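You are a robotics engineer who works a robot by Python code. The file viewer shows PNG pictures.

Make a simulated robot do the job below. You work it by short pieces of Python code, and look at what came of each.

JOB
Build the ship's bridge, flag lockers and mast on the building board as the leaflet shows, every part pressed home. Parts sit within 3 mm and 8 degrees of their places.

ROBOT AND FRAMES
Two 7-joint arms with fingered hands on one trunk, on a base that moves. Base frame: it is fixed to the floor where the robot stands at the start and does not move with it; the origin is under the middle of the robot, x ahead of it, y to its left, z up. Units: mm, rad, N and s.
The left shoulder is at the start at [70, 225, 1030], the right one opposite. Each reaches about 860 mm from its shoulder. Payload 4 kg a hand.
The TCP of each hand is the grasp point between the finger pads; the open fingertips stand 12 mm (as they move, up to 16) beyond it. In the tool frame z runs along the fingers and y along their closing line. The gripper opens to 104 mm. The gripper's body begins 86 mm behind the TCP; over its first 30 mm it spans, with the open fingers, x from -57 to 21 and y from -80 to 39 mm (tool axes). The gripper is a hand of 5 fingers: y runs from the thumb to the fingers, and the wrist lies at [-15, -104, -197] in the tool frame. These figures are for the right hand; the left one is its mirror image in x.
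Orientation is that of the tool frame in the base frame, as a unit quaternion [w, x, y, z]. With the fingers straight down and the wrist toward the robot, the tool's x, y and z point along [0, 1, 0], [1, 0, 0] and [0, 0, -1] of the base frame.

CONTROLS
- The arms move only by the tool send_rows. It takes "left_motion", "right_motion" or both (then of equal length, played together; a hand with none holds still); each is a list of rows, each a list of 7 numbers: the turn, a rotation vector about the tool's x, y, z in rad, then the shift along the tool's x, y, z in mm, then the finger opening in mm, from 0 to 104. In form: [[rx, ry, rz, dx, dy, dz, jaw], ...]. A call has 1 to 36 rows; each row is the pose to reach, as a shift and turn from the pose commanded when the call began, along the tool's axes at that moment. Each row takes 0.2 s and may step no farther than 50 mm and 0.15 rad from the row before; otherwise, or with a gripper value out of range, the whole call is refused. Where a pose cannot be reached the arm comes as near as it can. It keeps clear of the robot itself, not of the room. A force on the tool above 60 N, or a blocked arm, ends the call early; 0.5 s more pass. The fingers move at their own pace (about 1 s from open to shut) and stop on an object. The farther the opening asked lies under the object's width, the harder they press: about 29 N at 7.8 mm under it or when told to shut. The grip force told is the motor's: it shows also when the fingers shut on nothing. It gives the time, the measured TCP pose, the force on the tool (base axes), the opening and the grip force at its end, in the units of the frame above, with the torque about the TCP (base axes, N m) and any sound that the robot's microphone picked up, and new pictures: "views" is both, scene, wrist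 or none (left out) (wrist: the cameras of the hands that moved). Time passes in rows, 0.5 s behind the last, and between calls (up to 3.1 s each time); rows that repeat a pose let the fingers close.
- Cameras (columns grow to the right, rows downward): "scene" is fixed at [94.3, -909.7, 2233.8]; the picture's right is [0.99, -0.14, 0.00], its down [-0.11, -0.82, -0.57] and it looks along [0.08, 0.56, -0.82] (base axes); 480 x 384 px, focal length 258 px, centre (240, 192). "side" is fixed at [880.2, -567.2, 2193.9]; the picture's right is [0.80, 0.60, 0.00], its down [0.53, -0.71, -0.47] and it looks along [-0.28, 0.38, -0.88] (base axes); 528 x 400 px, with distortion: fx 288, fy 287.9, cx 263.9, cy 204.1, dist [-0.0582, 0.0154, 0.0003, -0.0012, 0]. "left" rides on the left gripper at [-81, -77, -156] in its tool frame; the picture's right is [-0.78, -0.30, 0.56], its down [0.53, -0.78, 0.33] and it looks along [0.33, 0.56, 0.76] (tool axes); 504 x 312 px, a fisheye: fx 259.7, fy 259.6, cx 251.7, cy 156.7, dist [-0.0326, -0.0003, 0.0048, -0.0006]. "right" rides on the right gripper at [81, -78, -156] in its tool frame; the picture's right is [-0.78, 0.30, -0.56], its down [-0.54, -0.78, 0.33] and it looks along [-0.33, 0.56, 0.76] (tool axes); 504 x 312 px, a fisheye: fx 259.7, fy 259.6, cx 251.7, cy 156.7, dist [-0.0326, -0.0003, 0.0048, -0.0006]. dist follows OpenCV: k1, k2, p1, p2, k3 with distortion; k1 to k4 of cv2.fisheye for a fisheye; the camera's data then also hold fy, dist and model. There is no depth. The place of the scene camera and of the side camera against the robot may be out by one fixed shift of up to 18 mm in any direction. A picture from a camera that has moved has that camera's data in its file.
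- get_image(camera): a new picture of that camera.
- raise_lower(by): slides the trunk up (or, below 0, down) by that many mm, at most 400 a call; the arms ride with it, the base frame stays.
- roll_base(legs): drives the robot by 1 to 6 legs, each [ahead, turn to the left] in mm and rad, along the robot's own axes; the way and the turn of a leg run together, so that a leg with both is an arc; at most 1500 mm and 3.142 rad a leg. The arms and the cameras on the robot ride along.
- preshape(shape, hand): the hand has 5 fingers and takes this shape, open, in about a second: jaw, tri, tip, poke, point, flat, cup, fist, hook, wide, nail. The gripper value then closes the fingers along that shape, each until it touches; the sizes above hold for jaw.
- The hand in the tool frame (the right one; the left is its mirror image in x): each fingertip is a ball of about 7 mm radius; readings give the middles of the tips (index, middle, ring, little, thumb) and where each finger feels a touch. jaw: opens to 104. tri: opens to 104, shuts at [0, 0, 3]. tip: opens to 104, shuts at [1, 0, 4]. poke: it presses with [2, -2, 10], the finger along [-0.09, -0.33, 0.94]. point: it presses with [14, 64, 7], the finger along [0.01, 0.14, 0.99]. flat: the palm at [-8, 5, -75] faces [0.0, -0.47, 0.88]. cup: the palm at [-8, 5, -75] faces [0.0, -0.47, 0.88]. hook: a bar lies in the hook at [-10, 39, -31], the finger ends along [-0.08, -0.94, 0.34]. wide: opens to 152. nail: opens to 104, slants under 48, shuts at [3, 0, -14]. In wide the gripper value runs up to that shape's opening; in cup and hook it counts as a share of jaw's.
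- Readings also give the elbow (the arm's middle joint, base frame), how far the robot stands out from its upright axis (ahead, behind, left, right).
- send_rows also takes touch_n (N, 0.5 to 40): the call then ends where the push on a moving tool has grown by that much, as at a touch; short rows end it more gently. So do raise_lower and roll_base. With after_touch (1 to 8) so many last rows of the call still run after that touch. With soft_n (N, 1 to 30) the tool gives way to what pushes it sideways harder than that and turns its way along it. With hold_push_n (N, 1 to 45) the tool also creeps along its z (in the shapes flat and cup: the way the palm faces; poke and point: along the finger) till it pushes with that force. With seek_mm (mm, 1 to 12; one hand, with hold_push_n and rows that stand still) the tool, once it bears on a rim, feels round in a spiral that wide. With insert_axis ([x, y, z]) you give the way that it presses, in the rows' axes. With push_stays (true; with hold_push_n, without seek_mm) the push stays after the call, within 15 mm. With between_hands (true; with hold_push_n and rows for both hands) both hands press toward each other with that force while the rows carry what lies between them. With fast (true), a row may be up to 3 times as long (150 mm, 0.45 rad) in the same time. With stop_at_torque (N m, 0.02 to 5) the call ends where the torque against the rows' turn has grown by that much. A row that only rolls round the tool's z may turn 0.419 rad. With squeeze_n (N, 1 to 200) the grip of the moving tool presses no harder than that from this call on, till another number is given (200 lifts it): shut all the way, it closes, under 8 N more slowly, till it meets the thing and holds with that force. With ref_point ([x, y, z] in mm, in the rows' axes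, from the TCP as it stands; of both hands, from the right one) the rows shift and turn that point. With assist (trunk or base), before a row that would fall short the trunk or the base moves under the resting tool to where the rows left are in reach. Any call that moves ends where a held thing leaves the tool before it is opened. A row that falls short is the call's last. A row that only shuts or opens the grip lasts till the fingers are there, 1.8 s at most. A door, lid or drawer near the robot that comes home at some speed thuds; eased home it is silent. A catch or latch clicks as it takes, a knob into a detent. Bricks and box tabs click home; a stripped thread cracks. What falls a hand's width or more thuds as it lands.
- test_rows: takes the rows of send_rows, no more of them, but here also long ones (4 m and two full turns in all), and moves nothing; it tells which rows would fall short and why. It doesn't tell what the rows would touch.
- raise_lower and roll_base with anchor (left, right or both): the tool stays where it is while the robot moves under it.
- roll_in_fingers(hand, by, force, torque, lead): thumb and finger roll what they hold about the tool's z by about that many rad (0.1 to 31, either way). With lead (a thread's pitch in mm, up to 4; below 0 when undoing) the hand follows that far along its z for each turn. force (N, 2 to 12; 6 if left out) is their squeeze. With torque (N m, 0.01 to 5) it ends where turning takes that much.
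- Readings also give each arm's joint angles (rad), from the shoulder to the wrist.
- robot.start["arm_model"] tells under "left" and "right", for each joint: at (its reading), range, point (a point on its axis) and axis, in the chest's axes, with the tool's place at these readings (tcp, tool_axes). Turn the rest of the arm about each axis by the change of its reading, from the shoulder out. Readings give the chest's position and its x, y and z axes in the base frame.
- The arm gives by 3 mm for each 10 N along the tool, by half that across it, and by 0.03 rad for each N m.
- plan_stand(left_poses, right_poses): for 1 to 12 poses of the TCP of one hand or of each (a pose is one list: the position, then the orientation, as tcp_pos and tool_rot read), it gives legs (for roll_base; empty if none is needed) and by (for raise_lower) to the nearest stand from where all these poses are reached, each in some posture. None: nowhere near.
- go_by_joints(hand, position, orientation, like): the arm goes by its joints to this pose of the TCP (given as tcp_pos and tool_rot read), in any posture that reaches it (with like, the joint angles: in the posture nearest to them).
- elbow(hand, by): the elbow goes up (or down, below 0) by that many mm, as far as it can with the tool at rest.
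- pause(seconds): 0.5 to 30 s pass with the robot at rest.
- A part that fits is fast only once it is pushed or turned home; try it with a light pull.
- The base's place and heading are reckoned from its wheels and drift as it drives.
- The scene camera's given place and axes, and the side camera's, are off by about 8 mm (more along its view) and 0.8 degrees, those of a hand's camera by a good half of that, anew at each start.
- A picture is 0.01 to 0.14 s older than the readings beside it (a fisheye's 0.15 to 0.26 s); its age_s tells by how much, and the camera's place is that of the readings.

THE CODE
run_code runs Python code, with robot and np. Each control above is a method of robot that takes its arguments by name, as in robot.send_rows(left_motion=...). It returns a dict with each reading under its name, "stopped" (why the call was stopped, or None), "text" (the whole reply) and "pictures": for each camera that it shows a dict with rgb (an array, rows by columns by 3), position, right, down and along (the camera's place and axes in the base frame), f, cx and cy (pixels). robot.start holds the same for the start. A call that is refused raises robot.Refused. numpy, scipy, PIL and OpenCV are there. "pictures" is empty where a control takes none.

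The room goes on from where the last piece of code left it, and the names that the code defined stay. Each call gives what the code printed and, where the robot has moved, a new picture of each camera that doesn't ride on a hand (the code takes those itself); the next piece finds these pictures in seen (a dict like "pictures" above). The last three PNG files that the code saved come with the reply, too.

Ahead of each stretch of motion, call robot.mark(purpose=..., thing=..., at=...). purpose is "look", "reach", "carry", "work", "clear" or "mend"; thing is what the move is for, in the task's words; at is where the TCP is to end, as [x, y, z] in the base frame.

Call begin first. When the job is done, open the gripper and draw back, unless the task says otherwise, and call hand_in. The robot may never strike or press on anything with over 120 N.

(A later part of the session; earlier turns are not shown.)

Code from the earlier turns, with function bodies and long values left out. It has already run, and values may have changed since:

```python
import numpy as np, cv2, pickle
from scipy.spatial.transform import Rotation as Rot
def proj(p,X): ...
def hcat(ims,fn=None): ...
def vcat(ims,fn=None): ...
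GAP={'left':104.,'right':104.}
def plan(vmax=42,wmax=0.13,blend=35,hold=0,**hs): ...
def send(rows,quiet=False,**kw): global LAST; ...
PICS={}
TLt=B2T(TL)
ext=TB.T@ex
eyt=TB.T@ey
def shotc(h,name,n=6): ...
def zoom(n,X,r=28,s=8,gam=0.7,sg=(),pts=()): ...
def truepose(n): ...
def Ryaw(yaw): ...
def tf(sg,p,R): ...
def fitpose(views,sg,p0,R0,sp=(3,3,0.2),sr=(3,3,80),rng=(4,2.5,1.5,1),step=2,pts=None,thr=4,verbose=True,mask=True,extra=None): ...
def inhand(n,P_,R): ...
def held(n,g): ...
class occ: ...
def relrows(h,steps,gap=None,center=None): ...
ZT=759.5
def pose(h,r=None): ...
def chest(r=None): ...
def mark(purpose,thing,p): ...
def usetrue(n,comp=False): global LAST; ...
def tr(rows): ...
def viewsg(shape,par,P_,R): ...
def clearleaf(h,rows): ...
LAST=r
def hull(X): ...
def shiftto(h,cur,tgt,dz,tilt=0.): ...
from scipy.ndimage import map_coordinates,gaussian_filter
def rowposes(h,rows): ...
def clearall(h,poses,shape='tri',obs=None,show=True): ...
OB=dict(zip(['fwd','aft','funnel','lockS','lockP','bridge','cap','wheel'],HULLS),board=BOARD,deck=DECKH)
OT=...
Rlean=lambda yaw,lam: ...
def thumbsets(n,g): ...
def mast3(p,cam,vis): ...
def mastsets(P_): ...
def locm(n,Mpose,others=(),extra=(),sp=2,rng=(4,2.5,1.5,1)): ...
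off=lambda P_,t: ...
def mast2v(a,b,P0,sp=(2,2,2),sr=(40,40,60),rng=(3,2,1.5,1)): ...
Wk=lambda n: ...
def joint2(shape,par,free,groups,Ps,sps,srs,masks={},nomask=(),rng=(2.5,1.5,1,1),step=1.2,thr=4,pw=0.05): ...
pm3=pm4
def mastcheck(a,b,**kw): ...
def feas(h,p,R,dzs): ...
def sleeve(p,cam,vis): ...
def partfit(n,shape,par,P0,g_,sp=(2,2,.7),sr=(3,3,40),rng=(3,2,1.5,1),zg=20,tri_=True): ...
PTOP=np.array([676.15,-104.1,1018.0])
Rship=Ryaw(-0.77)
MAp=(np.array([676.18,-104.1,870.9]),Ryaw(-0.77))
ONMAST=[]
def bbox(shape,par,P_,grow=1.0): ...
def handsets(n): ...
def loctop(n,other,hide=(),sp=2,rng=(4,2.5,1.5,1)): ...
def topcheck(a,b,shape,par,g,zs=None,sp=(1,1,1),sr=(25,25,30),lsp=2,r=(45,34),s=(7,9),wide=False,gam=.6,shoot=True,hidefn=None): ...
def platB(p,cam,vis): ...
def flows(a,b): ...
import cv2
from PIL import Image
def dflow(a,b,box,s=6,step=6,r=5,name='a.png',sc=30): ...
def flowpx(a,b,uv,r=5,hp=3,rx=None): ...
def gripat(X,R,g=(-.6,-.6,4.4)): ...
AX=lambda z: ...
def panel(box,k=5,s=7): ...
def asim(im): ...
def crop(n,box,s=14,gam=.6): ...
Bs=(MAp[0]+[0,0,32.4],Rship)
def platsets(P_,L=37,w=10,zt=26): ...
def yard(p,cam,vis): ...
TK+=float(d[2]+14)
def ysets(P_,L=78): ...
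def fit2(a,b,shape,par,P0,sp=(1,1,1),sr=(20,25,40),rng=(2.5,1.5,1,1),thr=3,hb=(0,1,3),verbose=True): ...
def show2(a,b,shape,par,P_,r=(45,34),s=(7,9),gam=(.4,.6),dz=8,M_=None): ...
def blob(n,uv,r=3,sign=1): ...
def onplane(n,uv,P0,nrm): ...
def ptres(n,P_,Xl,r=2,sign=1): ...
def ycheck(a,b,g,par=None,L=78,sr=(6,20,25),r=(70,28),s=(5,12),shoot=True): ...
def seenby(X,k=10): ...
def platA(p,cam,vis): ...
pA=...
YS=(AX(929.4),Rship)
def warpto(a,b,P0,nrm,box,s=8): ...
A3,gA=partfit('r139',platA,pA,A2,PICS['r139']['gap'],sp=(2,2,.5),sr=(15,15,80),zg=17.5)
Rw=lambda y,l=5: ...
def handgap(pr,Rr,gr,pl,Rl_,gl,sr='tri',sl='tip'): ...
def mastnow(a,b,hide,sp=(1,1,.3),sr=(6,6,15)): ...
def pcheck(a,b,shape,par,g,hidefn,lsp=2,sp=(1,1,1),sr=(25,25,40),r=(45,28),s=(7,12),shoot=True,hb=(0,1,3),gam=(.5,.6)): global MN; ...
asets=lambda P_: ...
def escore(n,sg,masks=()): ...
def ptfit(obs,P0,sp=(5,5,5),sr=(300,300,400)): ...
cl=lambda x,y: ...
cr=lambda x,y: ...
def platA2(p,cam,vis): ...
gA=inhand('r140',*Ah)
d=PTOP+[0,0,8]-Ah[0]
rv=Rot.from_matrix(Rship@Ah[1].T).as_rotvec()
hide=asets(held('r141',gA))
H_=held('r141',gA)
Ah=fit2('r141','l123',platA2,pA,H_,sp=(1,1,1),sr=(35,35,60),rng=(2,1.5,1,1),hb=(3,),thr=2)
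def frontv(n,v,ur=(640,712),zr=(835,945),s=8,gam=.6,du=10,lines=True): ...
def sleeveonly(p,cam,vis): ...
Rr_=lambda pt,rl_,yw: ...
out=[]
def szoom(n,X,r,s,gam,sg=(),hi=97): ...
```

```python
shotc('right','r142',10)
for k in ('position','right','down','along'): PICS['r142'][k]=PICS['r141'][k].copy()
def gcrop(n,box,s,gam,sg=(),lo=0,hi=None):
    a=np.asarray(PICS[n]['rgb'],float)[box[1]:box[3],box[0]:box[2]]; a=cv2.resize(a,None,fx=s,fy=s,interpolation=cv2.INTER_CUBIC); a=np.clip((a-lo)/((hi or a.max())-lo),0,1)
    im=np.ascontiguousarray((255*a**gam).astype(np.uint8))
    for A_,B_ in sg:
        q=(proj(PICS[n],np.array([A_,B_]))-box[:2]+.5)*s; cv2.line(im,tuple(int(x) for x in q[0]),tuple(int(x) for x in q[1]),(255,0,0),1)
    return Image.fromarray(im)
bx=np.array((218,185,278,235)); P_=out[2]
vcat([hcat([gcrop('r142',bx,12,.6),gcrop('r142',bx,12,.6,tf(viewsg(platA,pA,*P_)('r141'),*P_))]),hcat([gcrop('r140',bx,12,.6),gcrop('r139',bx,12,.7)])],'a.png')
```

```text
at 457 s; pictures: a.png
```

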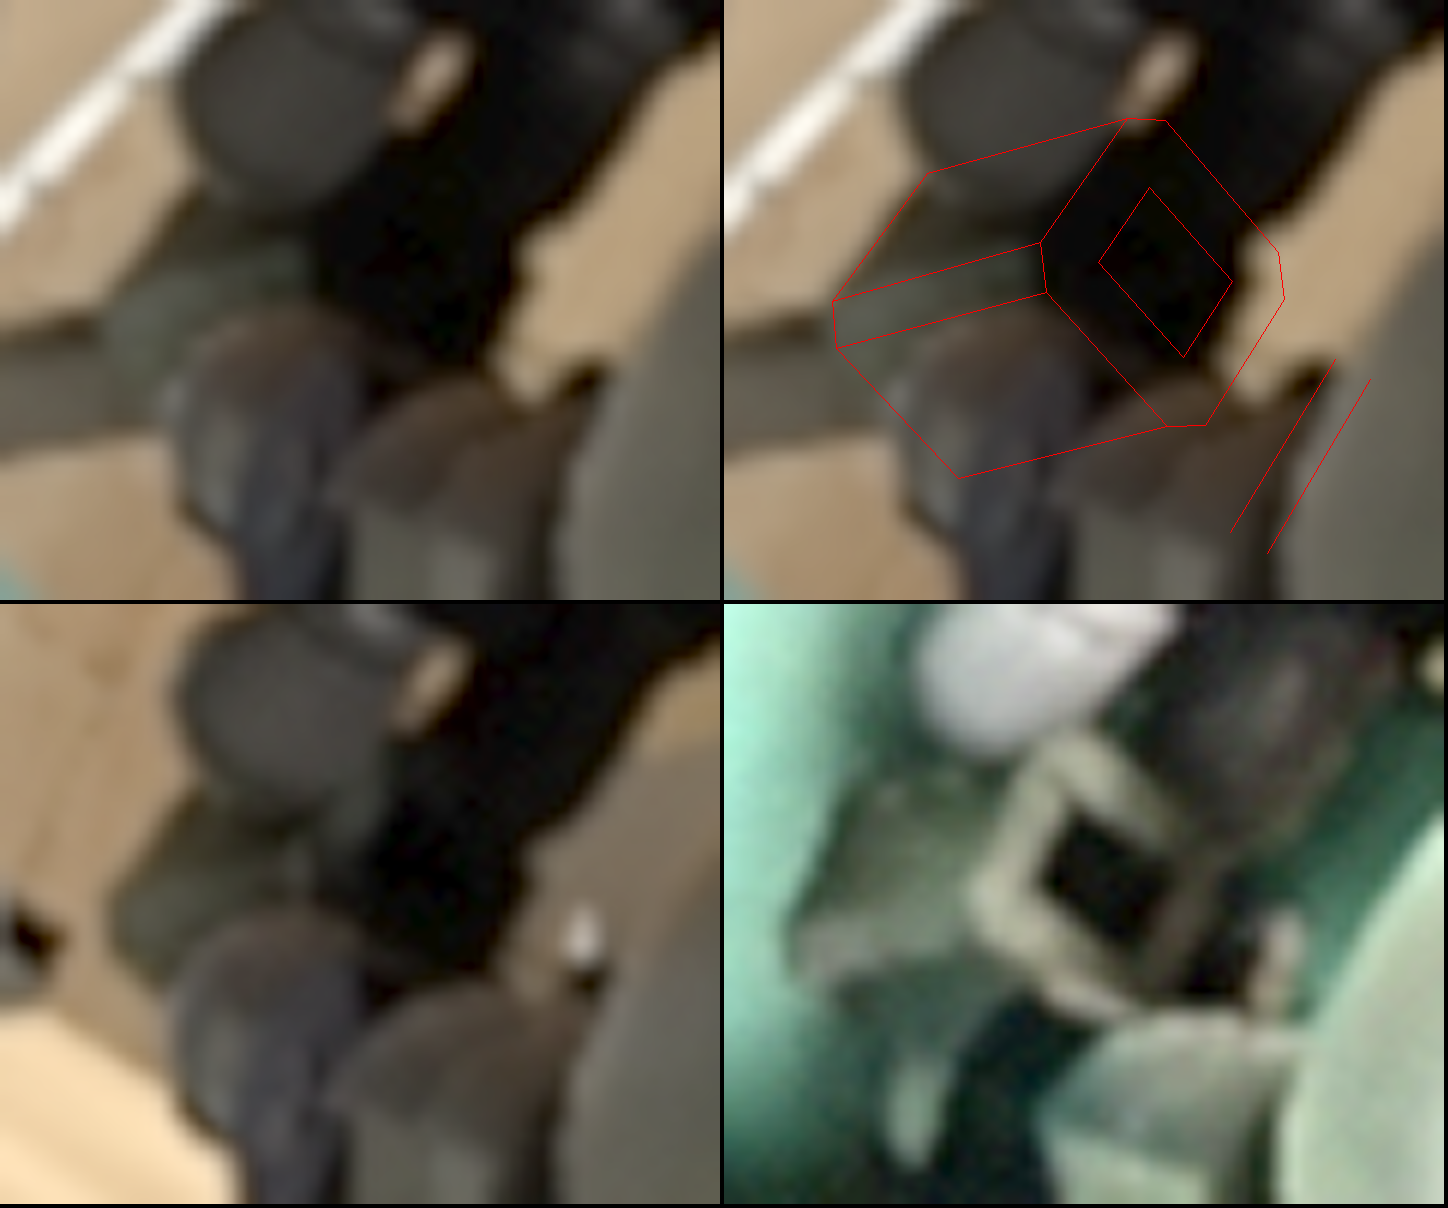

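```python
Ah=(PTOP+[0.15,-2.4,7.9],Rr_(-.5,-2.2,-.6)); gA=inhand('r141',*Ah)
usetrue('r141')
r=shiftto('right',Ah,(PTOP,Rship),3,tilt=1)
def acheck(a,b,g,hidefn,shape,par,zr=(1005,1056),vs=(-104,-95)):
    shotc('right',a,6); shotc('left',b,6)
    hide=hidefn(held(a,g)); loctop(a,b,hide,2,(3,2,1.5,1)); loctop(b,a,hide,2,(3,2,1.5,1))
    H_=held(a,g); print('held',off(H_,(PTOP,Rship)))
    vcat([hcat([frontv(b,vs[0],(658,694),zr,12,.8,5,1),frontv(b,vs[1],(658,694),zr,12,.8,5,0)]),hcat([gcrop(a,np.array((200,180,278,240)),9,.6,s_) for s_ in (np.vstack([tf(viewsg(shape,par,*H_)(a),*H_),tf(viewsg(mast3,pm3,*MAp)(a),*MAp)]),())])],'a.png'); return H_
Ah=acheck('r143','l124',gA,asets,platA,pA)
```

```text
true r141 [ 677.72 -110.83 1047.97] [-164.24   -0.77   -4.24]
shift [-0.15  2.4  -4.9 ] turn [0.5 2.2 0.6]
t 457.9 stopped  
  right T [ 681.37 -108.87 1045.  ] ypr [-163.29   -2.39   -5.49] F [-0.56  0.98 -0.4 ] Fm [-0.09  0.    0.4 ] gap 11.1 grip 6.0 q [1.454, 0.063, -1.56, 1.511, 2.126, -1.761, -1.96] 
   touch [[3.7, 5.5, 4.6], [-7.9, 8.5, 3.1], None, None, [-1.6, -5.7, 3.6]]
loc r143 leaf 0 screws 7 edges 334 0.15 shift [-1.46 -2.29 -0.86] [ 0.58 -0.72 -0.71] tcp true [ 679.22 -108.48 1042.8 ] read [ 681.37 -108.87 1045.  ] [ 680.51 -106.35 1043.7 ]
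loc l124 leaf 5 screws 8 edges 241 0.21 shift [-2.05 -0.83 -0.41] [ 1.63 -1.27  1.47] tcp true [770.41 -13.28 925.81] read [771.53 -12.34 924.6 ] [772.12 -12.69 926.37]
held (array([0.82, 0.19, 2.84]), array([ 0.2 , -0.22,  0.26]))
at 458 s; pictures: scene, side, a.png
```

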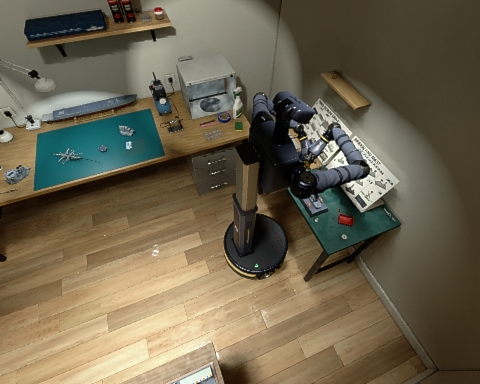

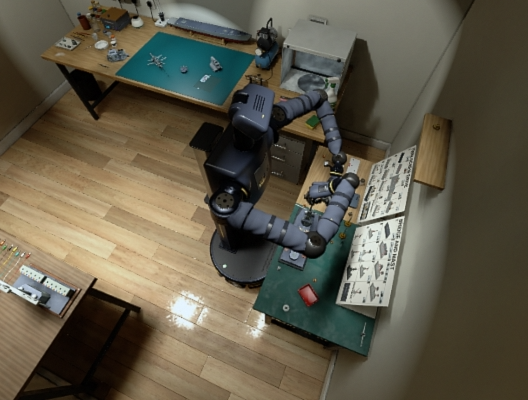

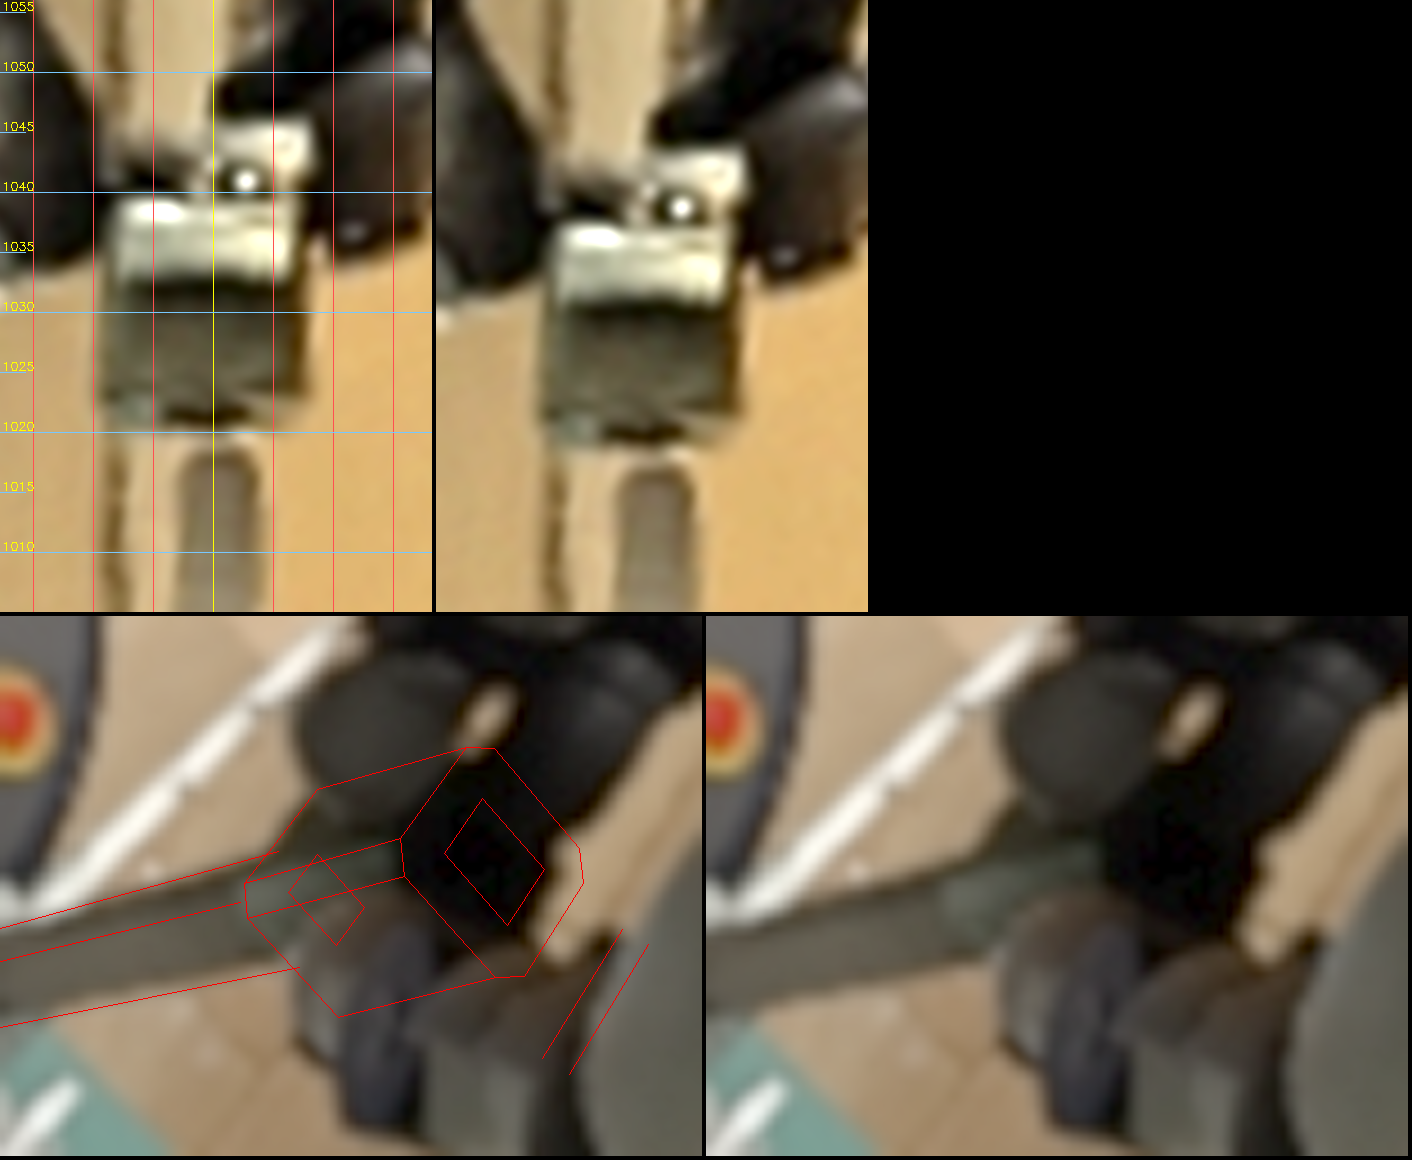

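```python
usetrue('r143')
cur=(PTOP+[1.2,.15,2.9],Ah[1])
mark('carry','smaller radar platform',pose('right')[0]+[-1,0,-68])
st=[([-.7,-.1,-.2],None),([-1.2,-.15,-.6],None),([-1.2,-.15,-1.4],None)]+[([-1.2,-.15,-z],None) for z in np.arange(2.8,19,1.8)]
r=send(relrows('right',st),touch_n=1.6)
Ah=acheck('r144','l125',gA,asets,platA,pA,zr=(990,1041))
```

```text
true r143 [ 679.22 -108.48 1042.8 ] [-163.34   -2.48   -5.46]
t 460.6 stopped  
  right T [ 679.83 -109.18 1028.4 ] ypr [-163.45   -2.4    -5.49] F [-0.66 -0.13  0.6 ] Fm  gap 9.3 grip 3.9 q [1.422, 0.065, -1.576, 1.511, 2.093, -1.744, -1.97] 
   touch [[3.3, 5.4, 3.9], [-8.9, 7.6, 3.8], None, None, [-2.3, -8.0, 2.3]]
loc r144 leaf 0 screws 7 edges 339 0.15 shift [0.9  0.14 0.15] [0.03 0.72 1.73] tcp true [ 677.38 -108.36 1027.99] read [ 679.83 -109.18 1028.4 ] [ 676.7  -108.32 1027.75]
loc l125 leaf 5 screws 5 edges 235 0.2 shift [-1.82 -0.23  0.22] [ 1.   -0.28  1.26] tcp true [770.53 -12.82 926.33] read [771.51 -12.43 924.5 ] [772.12 -12.77 926.26]
held (array([ -1.05,   0.31, -11.97]), array([ 0.2 , -0.13,  0.29]))
at 461 s; pictures: scene, side, a.png
```

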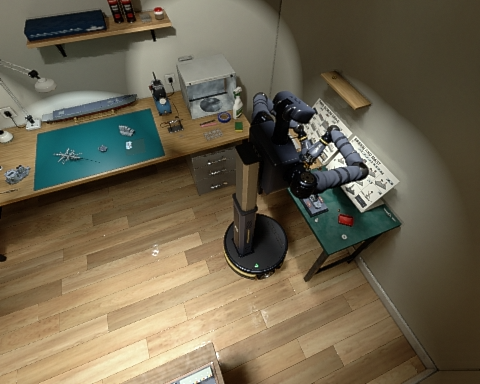

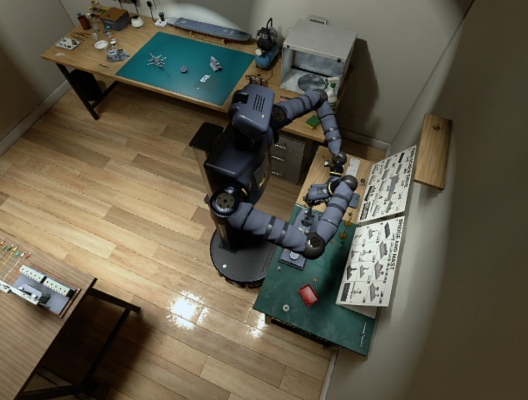

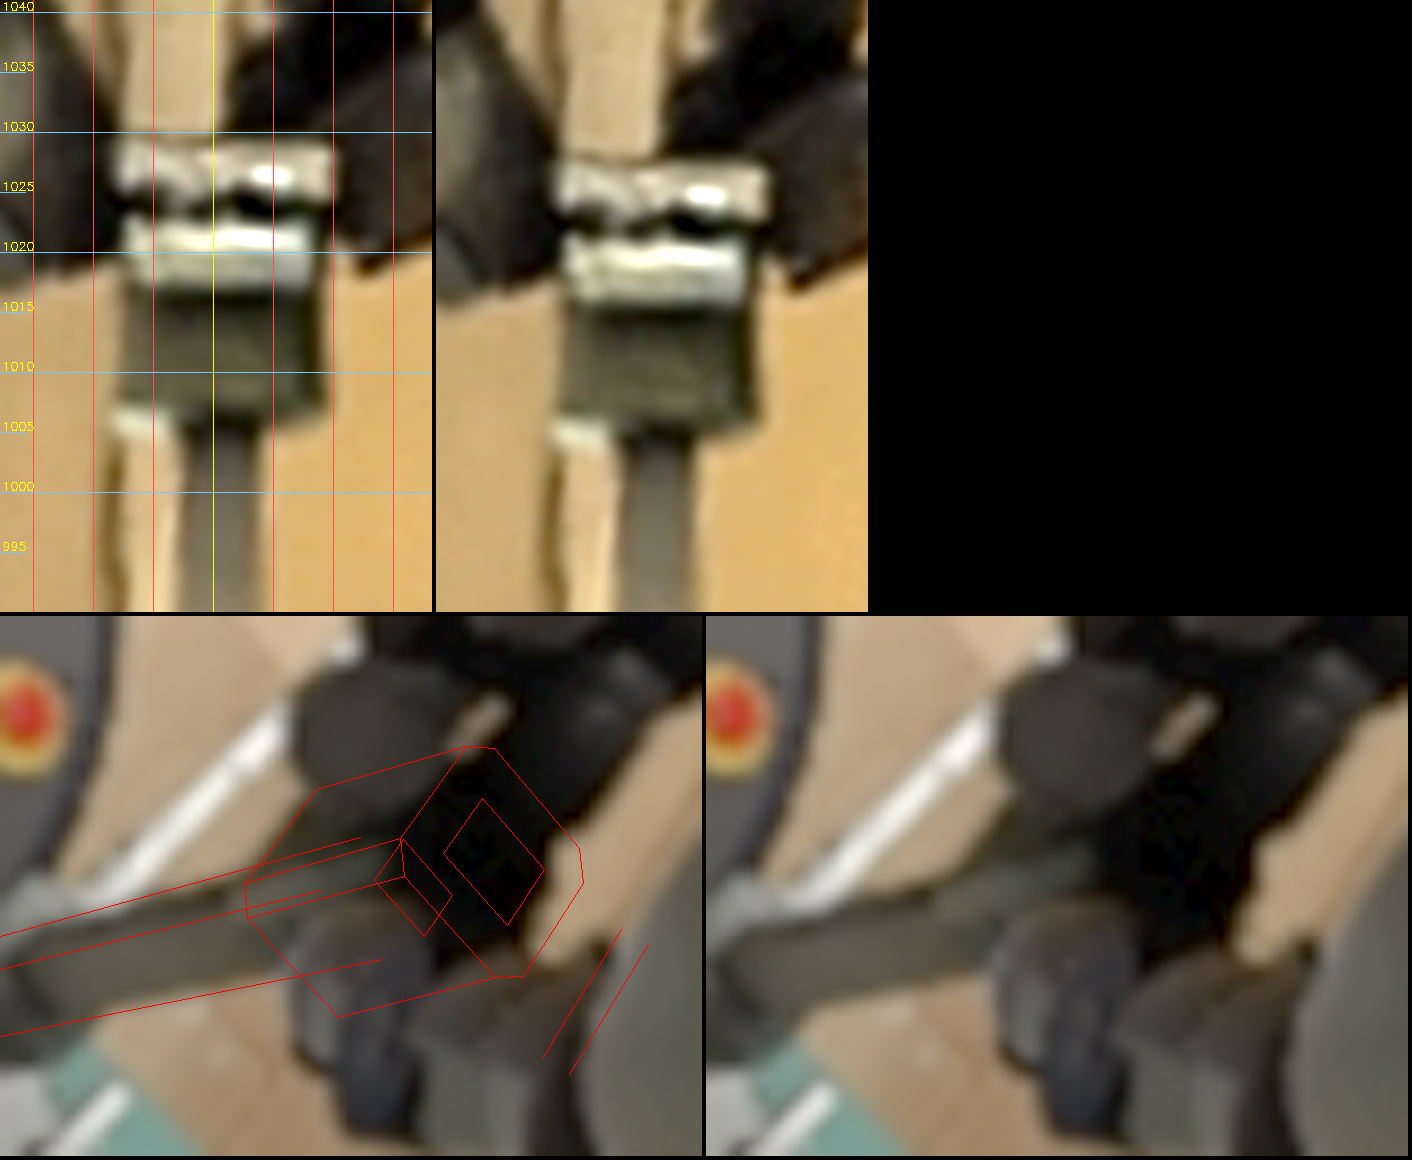

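```python
usetrue('r144')
zs=list(np.linspace(3.5,47,13))+[49,50.5]+list(np.arange(51.5,60,.8))
r=send(relrows('right',[([.25,-.1,-z],None) for z in zs]),touch_n=3.6)
Ah=acheck('r145','l126',gA,asets,platA,pA,zr=(935,986))
```

```text
true r144 [ 677.38 -108.36 1027.99] [-163.31   -2.57   -5.49]
t 464.7 stopped stopped in row 18 (right hand): the force on the tool changed by as much as was asked; the 
  right T [ 680.34 -109.22  976.3 ] ypr [-163.35   -2.4    -5.49] F [-0.53 -0.06  0.8 ] Fm  gap 11.0 grip 5.7 q [1.349, 0.052, -1.641, 1.464, 2.016, -1.693, -2.035] 
   touch [[3.1, 4.8, 5.0], [-7.3, 7.8, 2.6], None, None, [-2.3, -7.4, 3.1]]
loc r145 leaf 0 screws 8 edges 385 0.1 shift [-0.65  0.29  0.22] [-1.33 -0.44  2.19] tcp true [ 677.7  -107.18  975.4 ] read [ 680.34 -109.22  976.3 ] [ 678.45 -107.03  975.32]
loc l126 leaf 5 screws 6 edges 213 0.2 shift [-1.81 -0.28  0.23] [ 1.65 -1.23  1.44] tcp true [770.36 -12.97 926.33] read [771.36 -12.6  924.5 ] [771.85 -12.93 926.26]
held (array([ -0.67,   1.44, -64.56]), array([ 0.09, -0.29,  0.35]))
at 465 s; pictures: scene, side, a.png
```

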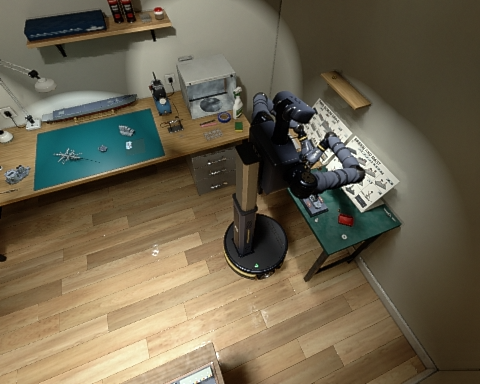

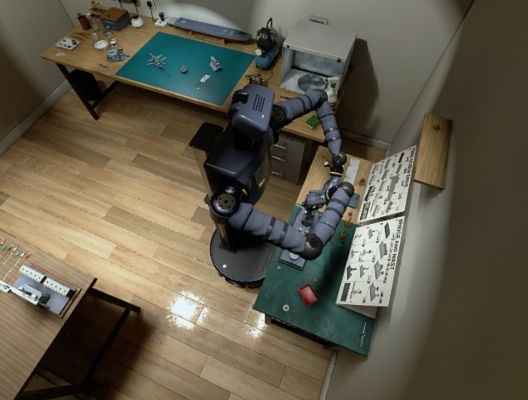

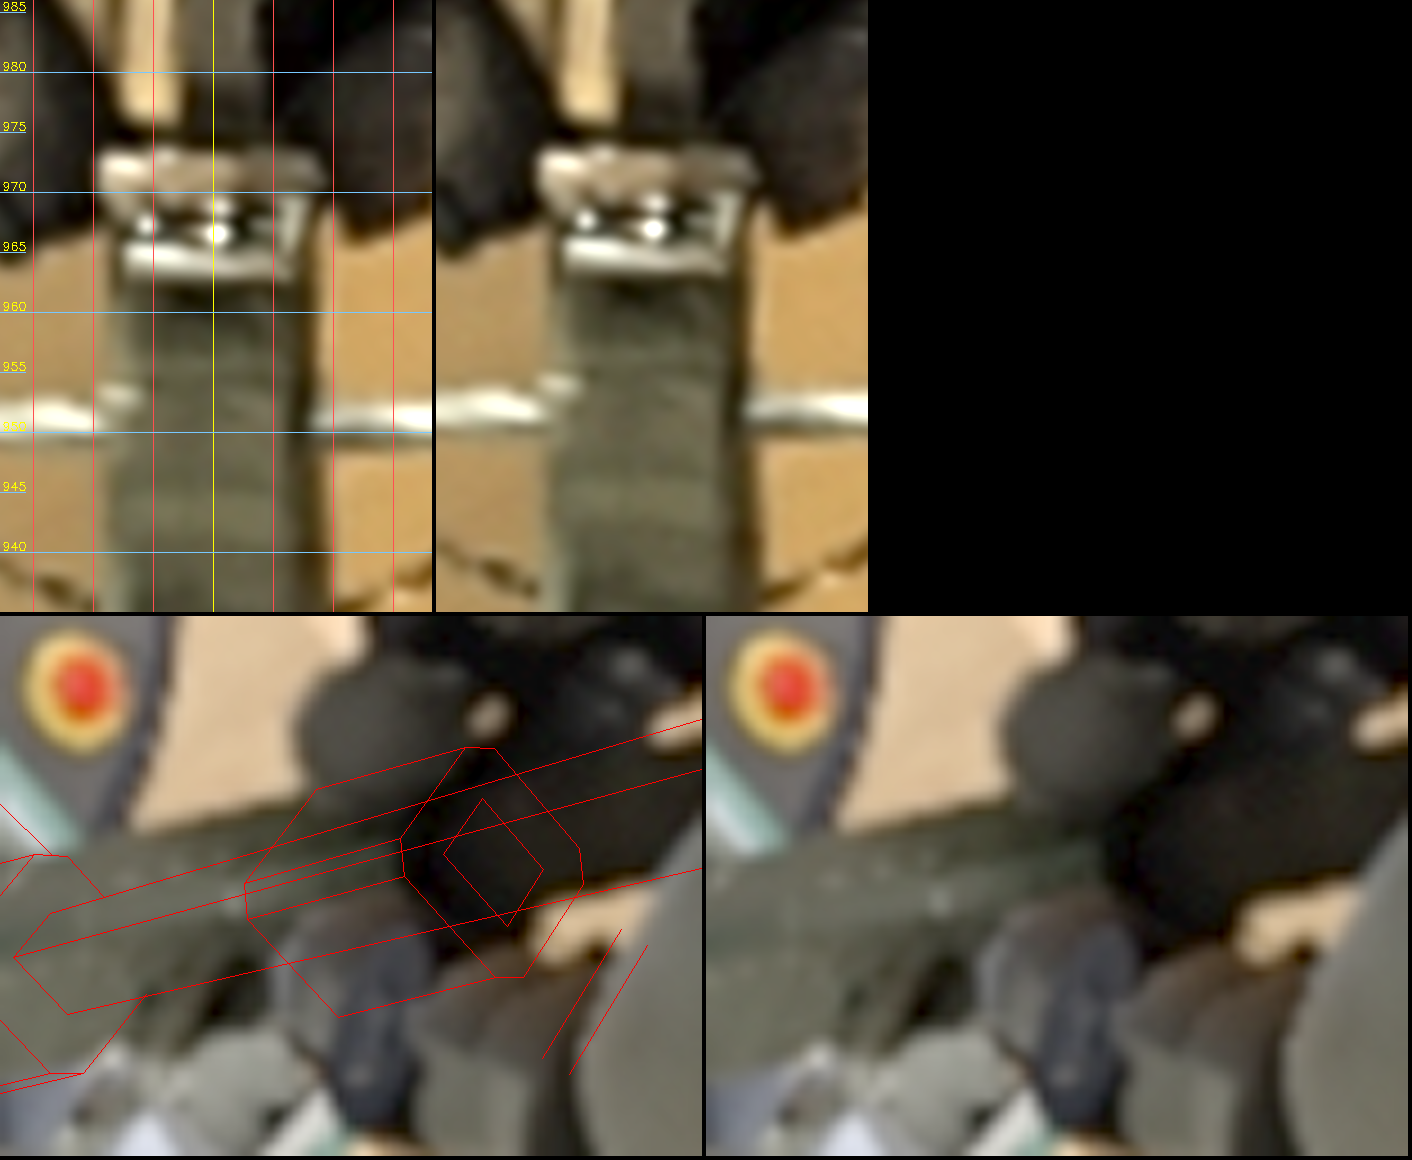

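```python
AS=(AX(953.0),Rship); ONMAST[:]=platsets(Bs,w=12)+ysets(YS)+asets(AS); OB['sleeveA']=hull(ONMAST[4]); OB['platA']=hull(ONMAST[5])
XS=np.array([1088,-519,772.]); c=seenby(XS,9); print(c)
vcat([hcat([zoom(m,XS,55,4,.7) for m,_,_ in c[i:i+3]]) for i in (0,3)],'a.png')
print('TK',TK); dzs=(0,-60,-100,-140,-180,-220)
for yaw,lam in ((0,0),(0,8),(-10,8),(-15,15)): print(yaw,lam,feas('right',XS+[0,0,7],Rlean(yaw,lam),dzs))
for z in (1050,995): print('post',z,feas('right',AX(z),Rlean(90,6),dzs))
print('left',feas('left',*pose('left'),dzs))
print(np.round(chest() if callable(chest) else chest,1) if False else LAST.get('chest position'))
```

```text
[('r28', np.float64(1.26), [1003, -466, 952]), ('r27', np.float64(1.06), [1008, -466, 997]), ('r127', np.float64(0.7), [792, -618, 972]), ('l6', np.float64(0.51), [726, -199, 940]), ('l5', np.float64(0.49), [728, -200, 986]), ('r4', np.float64(0.45), [548, -412, 940]), ('r64', np.float64(0.45), [660, -351, 1125]), ('r65', np.float64(0.45), [660, -351, 1125]), ('r66', np.float64(0.45), [660, -352, 1125])]
TK -65.37800894964892
0 0     x       x    4:0.35  4:0.55  4:0.66  4:0.74
0 8     x       x    4:0.47  4:0.63  4:0.73  4:0.80
-10 8     x       x    4:0.47  4:0.63  4:0.73  4:0.79
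-15 15     x       x    4:0.37  4:0.57  4:0.68  4:0.75
post 1050  4:0.30  4:0.30  4:0.32  4:0.36  4:0.41  4:0.48
post 995  4:0.33  4:0.30  4:0.29  4:0.31  4:0.34  4:0.39
left  4:0.56  4:0.45  4:0.40  4:0.36  4:0.34  4:0.33
[361.5, -63.2, 1279.8]
at 465 s; pictures: a.png
```

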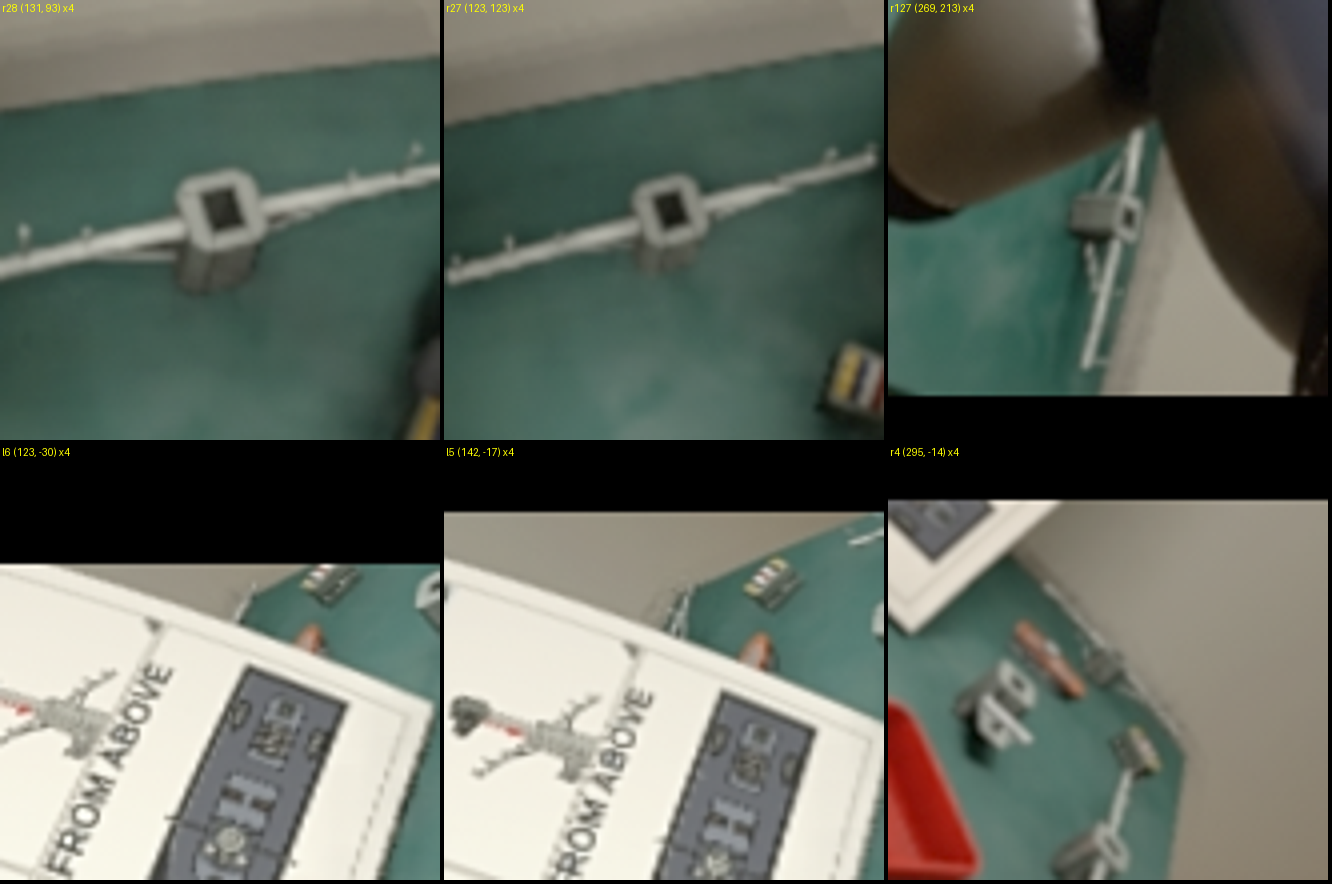

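```python
pS=np.array([18.5,15.4,15.4,2.2,16.3,16.3,9.2,7.1,15.8,1.7,1.3,54.])
S0=(np.array([1088,-519,ZT]),Ryaw(-90)); ns=['r28','r27','r127']
Ps=[fitpose([n],viewsg(yard,pS,*S0),*S0,sp=(4,4,.1),sr=(1,1,80),rng=(5,3,2,1),step=.8,verbose=False) for n in ns]
pS,Ps=joint2(yard,pS,[0,1,2,6,7,8,9,10],[[n] for n in ns],Ps,[(1,1,.05)]*3,[(1,1,30)]*3,rng=(2,1.5,1),step=.8)
for P_ in Ps: print(P_[0],off(P_,(S0[0],Ryaw(0)))[1])
vcat([hcat([zoom(m,XS,r_,s_,.7,sg=tf(viewsg(yard,pS,*P_)(m),*P_)) for m,P_,r_,s_ in zip(ns,Ps,(70,56,40),(4,5,7))])],'a.png')
print('leaflet top left',TLt,ext,eyt)
```

```text
par [18.41 15.77 15.04  2.2  16.3  16.3   9.    7.13 14.93  1.88  1.46 54.  ] [(356, 0.16), (315, 0.15), (184, 0.24)]
[1087.98 -518.02  759.52] [  0.02  -0.01 -87.93]
[1088.57 -519.36  759.5 ] [ -0.01  -0.01 -87.88]
[1089.4  -516.5   759.51] [  0.01   0.01 -87.35]
leaflet top left [1095.24  -12.5  1015.9 ] [-0. -1.  0.] [-0.51  0.   -0.86]
at 465 s; pictures: a.png
```

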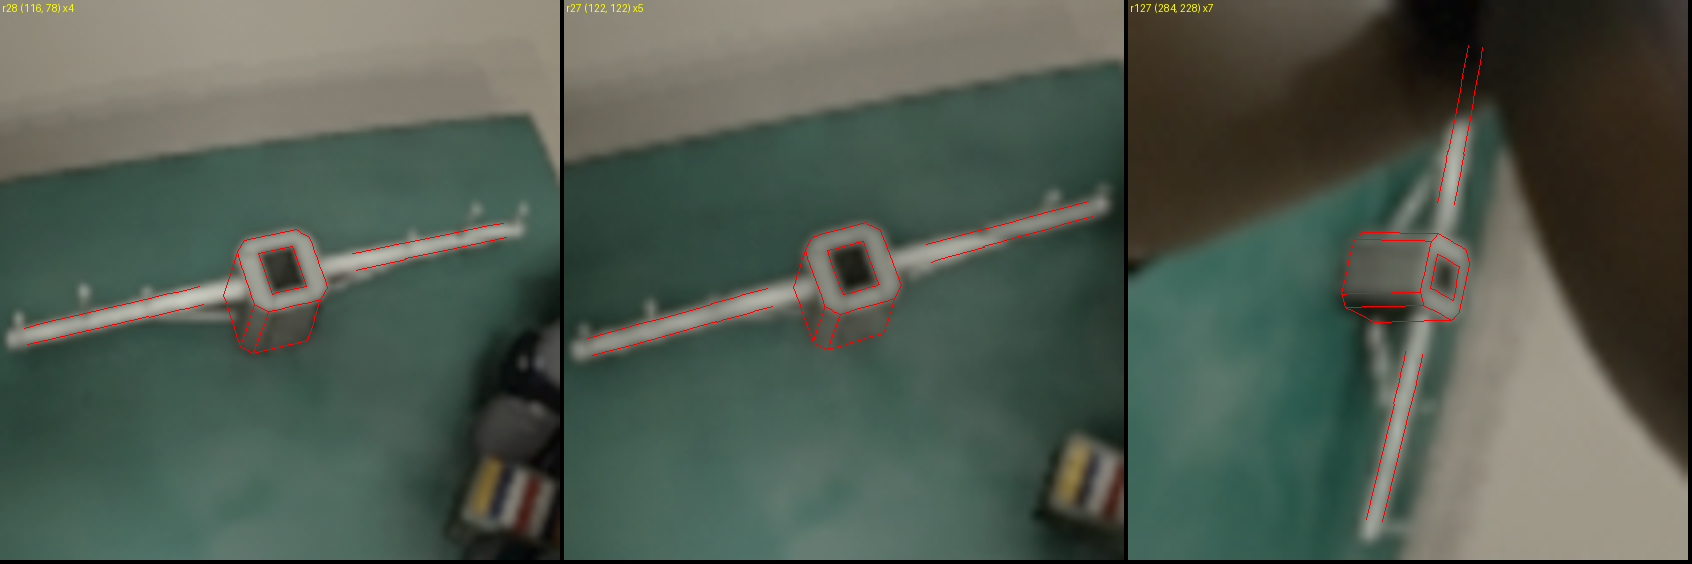

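```python
def topz(n,z,ur,vr,s=2,gam=.7):
    vs,us=np.meshgrid(np.arange(vr[1],vr[0],-1/s),np.arange(ur[1],ur[0],-1/s)); X=np.c_[us.ravel(),vs.ravel(),np.full(us.size,z)]; w=proj(PICS[n],X)
    im=np.stack([map_coordinates(np.asarray(PICS[n]['rgb'],float)[...,c],[w[:,1],w[:,0]],order=1,mode='constant') for c in range(3)],-1).reshape(us.shape+(3,))
    im=np.ascontiguousarray((255*(np.clip(im,0,255)/255)**gam).astype(np.uint8))
    for u in range(ur[0]//50*50+50,ur[1],50): y=int((ur[1]-u)*s); cv2.line(im,(0,y),(40,y),(255,255,0),1); cv2.putText(im,str(u),(2,y-2),0,.4,(255,255,0))
    return Image.fromarray(im)
vcat([hcat([topz(n,0,(950,1400),(-850,-500),1.2) for n in ('r127','r128','r108','r22')]),hcat([topz(n,ZT,(1000,1180),(-640,-420),2.5) for n in ('r28','r27','r127')])],'a.png')
```

```text
at 465 s; pictures: a.png
```

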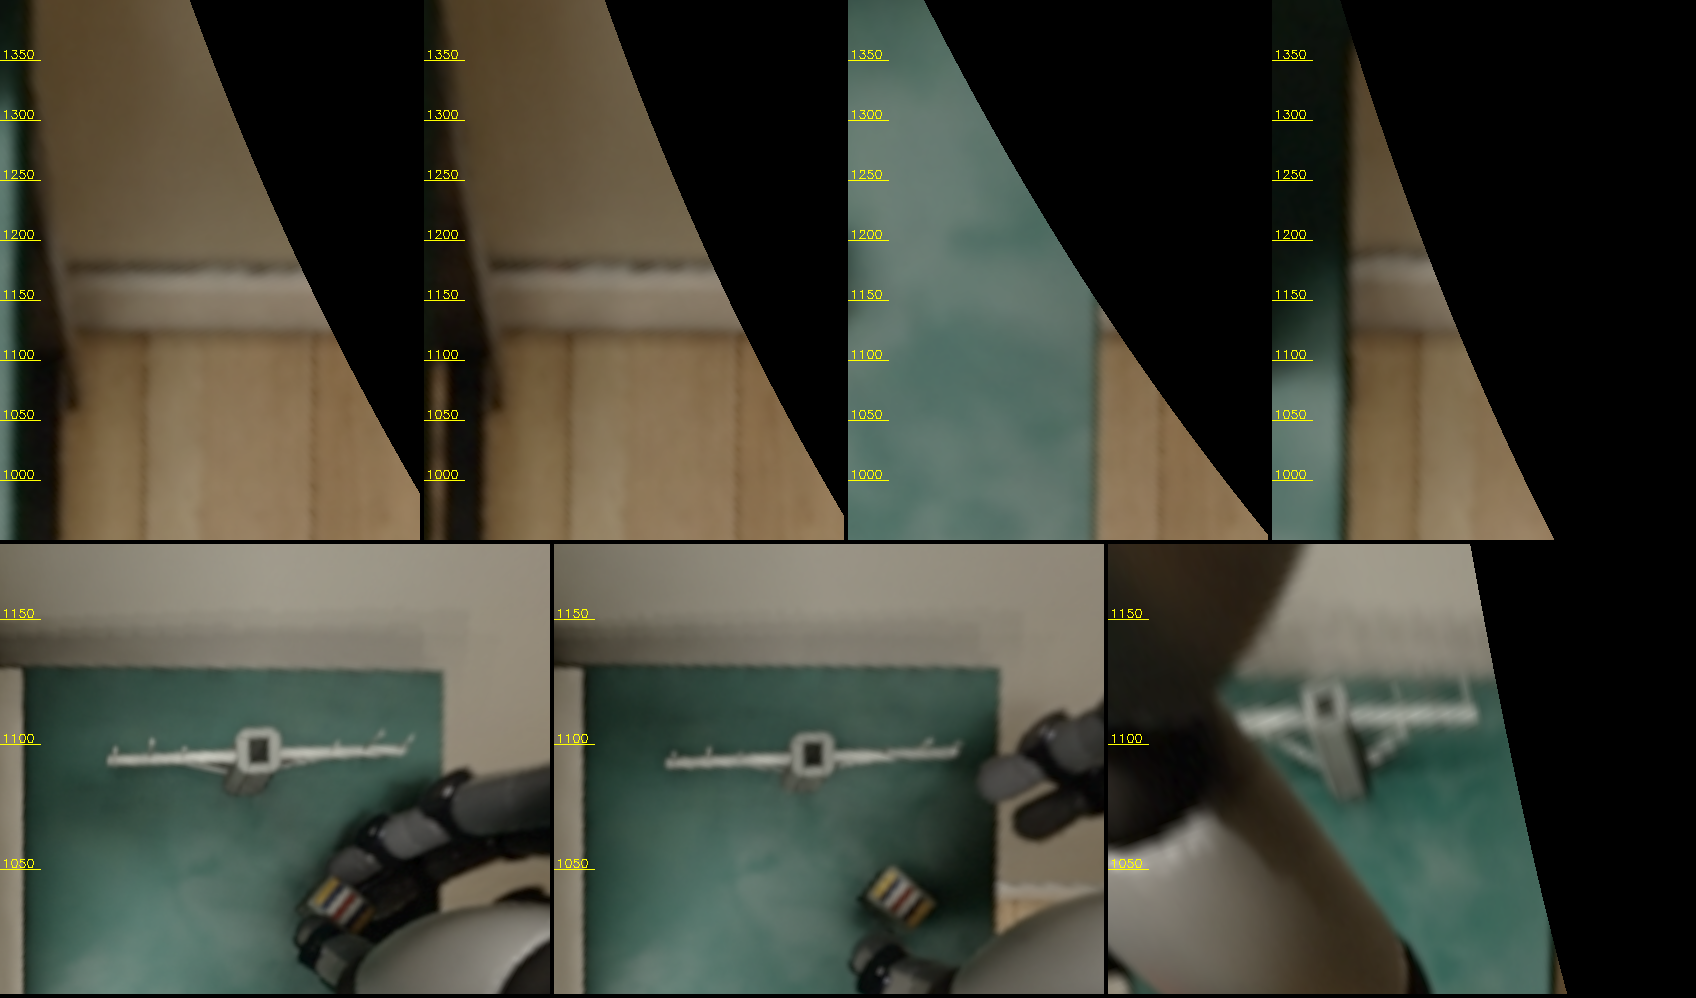

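```python
vcat([hcat([frontv(n,v,(610,760),(920,1080),4,.5,10,1) for n,v in (('l101',-90),('l100',-90))]+[frontv('l102',-112,(610,760),(890,1050),4,.5,10,1)])],'a.png')
print(truepose('r118')[0],truepose('r117')[0],truepose('r119')[0])
```

```text
[ 677.56 -103.76  951.94] [ 677.27 -102.89  951.99] [ 677.01 -105.3   923.64]
at 465 s; pictures: a.png
```

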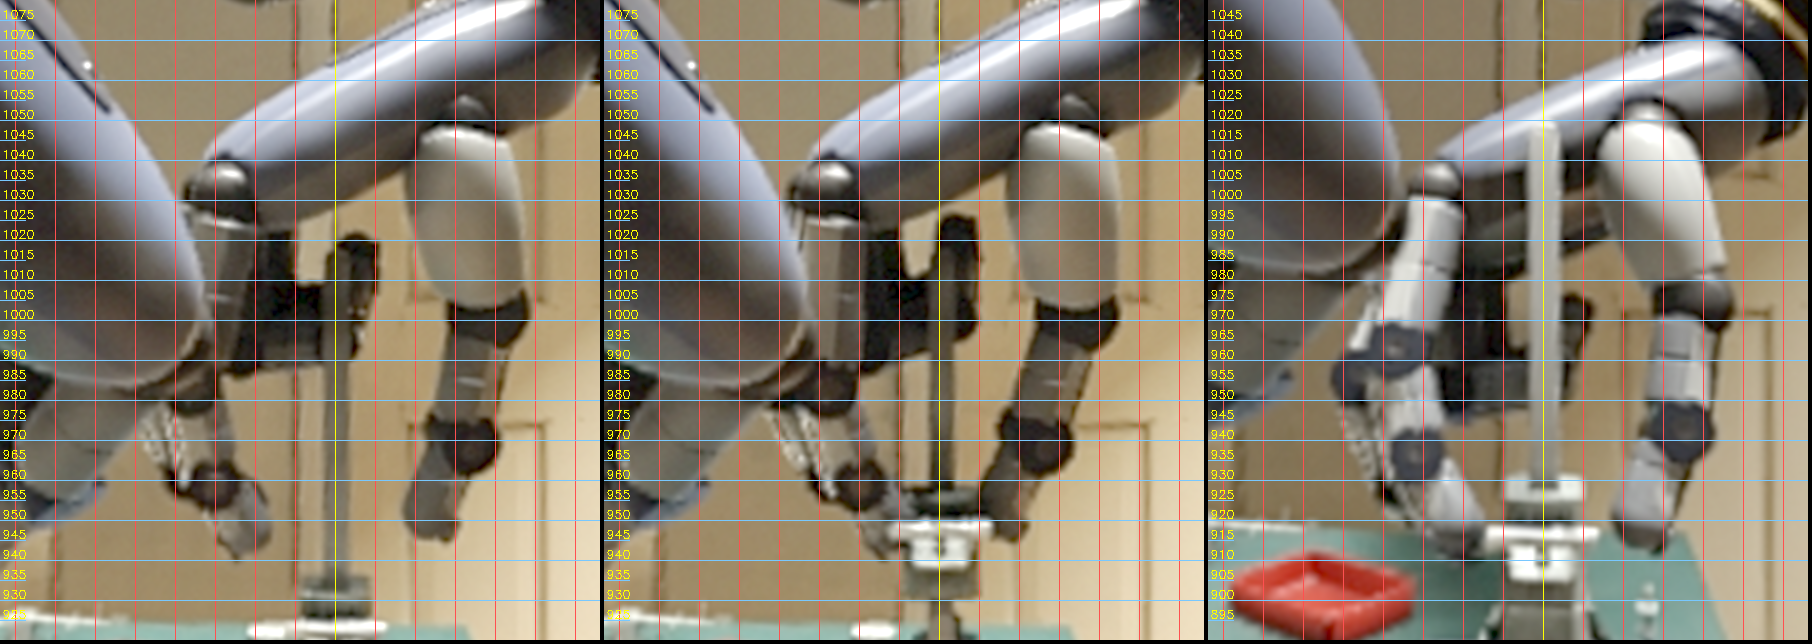

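```python
S0=(np.array([1088.4,-518.2,ZT]),Ryaw(-87.8))
def Rlp(yaw,lam,pit):
    R_=Rlean(yaw,lam); y=np.array([np.cos(np.radians(yaw)),np.sin(np.radians(yaw)),0]); ax=np.cross([0,0,1.],y)
    return Rot.from_rotvec(-np.radians(pit)*ax).as_matrix()@R_
RS=Rlp(2.2,-5,6); print(RS, RS@[-15,-104,-197])
GT=(0.2,-.7,3.4); pSg=gripat(S0[0]+[0,0,13.5],RS,GT); print(pSg,feas('right',pSg,RS,(-120,-140,-160,-180)))
usetrue('r145'); p0,R0=pose('right'); GAP['right']=34
pv=np.array([1035,-519,pSg[2]+150+28])
rr_=plan(vmax=44,wmax=.145,blend=25,hold=2,right=[(p0+[0,-3,35],R0,34),(p0+[0,-15,80],R0,34),(np.array([770,-330,1060.]),Rlean(120,3),34),(np.array([930,-520,1010.]),Rlean(40,-3),34),(pv,RS,34)])
GAP['right']=0
clearall('right',rowposes('right',rr_),'tri',obs=OB|OT); clearleaf('right',rr_['right_motion']); print(tr(rr_))
pl,Rl_=pose('left'); rl_=plan(vmax=30,hold=2,left=[(pl+[0,0,150+12],Rl_,30)]); print(tr(rl_))
P1=rowposes('right',rr_); P2=[(pl,Rl_,30)]*12+rowposes('left',rl_); P2+=[P2[-1]]*(len(P1)-len(P2))
print([handgap(*a,*b)[0] for a,b in zip(P1,P2)])
```

```text
[[-0.05  0.99  0.1 ]
 [ 1.    0.04  0.09]
 [ 0.09  0.1  -0.99]] [-122.48  -36.84  183.  ]
[1088.76 -518.68  776.42]  4:0.55  4:0.63  4:0.69  4:0.74
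true r145 [ 677.7  -107.18  975.4 ] [-163.25   -2.44   -5.33]
[ 678. -109. 1001.] [-0.07  0.08 -0.99] 34 (9, 'post', [9, 24, 4])
[ 678. -118. 1040.] [-0.07  0.08 -0.99] 34 (13, 'post', [-9, 24, 4])
[ 684. -137. 1056.] [-0.06  0.08 -1.  ] 34 (25, 'post', [0, -26, 3])
[ 695. -160. 1056.] [-0.04  0.08 -1.  ] 34 (36, 'post', [-9, 24, 4])
[ 705. -184. 1057.] [-0.03  0.08 -1.  ] 34 (55, 'post', [-10, 40, -19])
[ 715. -207. 1057.] [-0.01  0.08 -1.  ] 34 (69, 'post', [-26, 3, -36])
[ 725. -230. 1058.] [-0.    0.07 -1.  ] 34 (79, 'post', [-44, 16, -44])
[ 736. -253. 1058.] [ 0.01  0.06 -1.  ] 34 (92, 'post', [-44, 16, -44])
[ 746. -276. 1059.] [ 0.02  0.05 -1.  ] 34 (107, 'post', [-45, 28, -72])
[ 756. -299. 1059.] [ 0.03  0.04 -1.  ] 34 (126, 'post', [-46, 34, -86])
[ 766. -322. 1060.] [ 0.04  0.03 -1.  ] 34 (150, 'post', [-36, 28, -100])
[ 781. -343. 1057.] [ 0.04  0.02 -1.  ] 34 (167, 'sleeveA', [-36, 28, -100])
[ 798. -363. 1051.] [ 0.03  0.02 -1.  ] 34 (186, 'funnel', [0, -26, 3])
[ 815. -384. 1046.] [ 0.02  0.02 -1.  ] 34 (181, 'funnel', [9, 24, 4])
[ 832. -403. 1041.] [ 0.01  0.02 -1.  ] 34 (182, 'funnel', [9, 27, -1])
[ 849. -424. 1035.] [ 0.    0.02 -1.  ] 34 (203, 'funnel', [10, 41, -25])
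[ 866. -444. 1030.] [-0.01  0.02 -1.  ] 34 (204, 'aft', [9, 24, 4])
[ 883. -464. 1025.] [-0.01  0.02 -1.  ] 34 (219, 'deck', [0, -26, 3])
[ 900. -484. 1019.] [-0.02  0.03 -1.  ] 34 (214, 'deck', [0, -26, 3])
[ 917. -504. 1014.] [-0.03  0.03 -1.  ] 34 (209, 'deck', [0, -26, 3])
[ 935. -520. 1007.] [-0.03  0.04 -1.  ] 34 (202, 'deck', [0, -26, 3])
[ 959. -520.  995.] [-0.    0.06 -1.  ] 34 (195, 'deck', [0, -29, -4])
[ 982. -520.  982.] [ 0.03  0.08 -1.  ] 34 (183, 'tray', [0, -26, 3])
[1006. -519.  970.] [ 0.06  0.09 -0.99] 34 (170, 'tray', [0, -26, 3])
[1025. -519.  960.] [ 0.09  0.09 -0.99] 34 (159, 'tray', [0, -26, 3])
[1035. -519.  954.] [ 0.1   0.09 -0.99] 34 (160, 'tray', [0, -29, -4])
[1035. -519.  954.] [ 0.1   0.09 -0.99] 34 (160, 'tray', [0, -29, -4])
[1035. -519.  954.] [ 0.1   0.09 -0.99] 34 (160, 'tray', [0, -29, -4])
camera, hand to leaflet [167.91  53.88]
28 rows; every row is in reach
True
9 rows; every row is in reach
True
[57, 73, 96, 116, 130, 147, 166, 188, 211, 228, 248, 267, 285, 303, 323, 343, 366, 391, 420, 450, 459, 449, 439, 433, 429, 429, 429, 429]
at 465 s; pictures: scene, side
```

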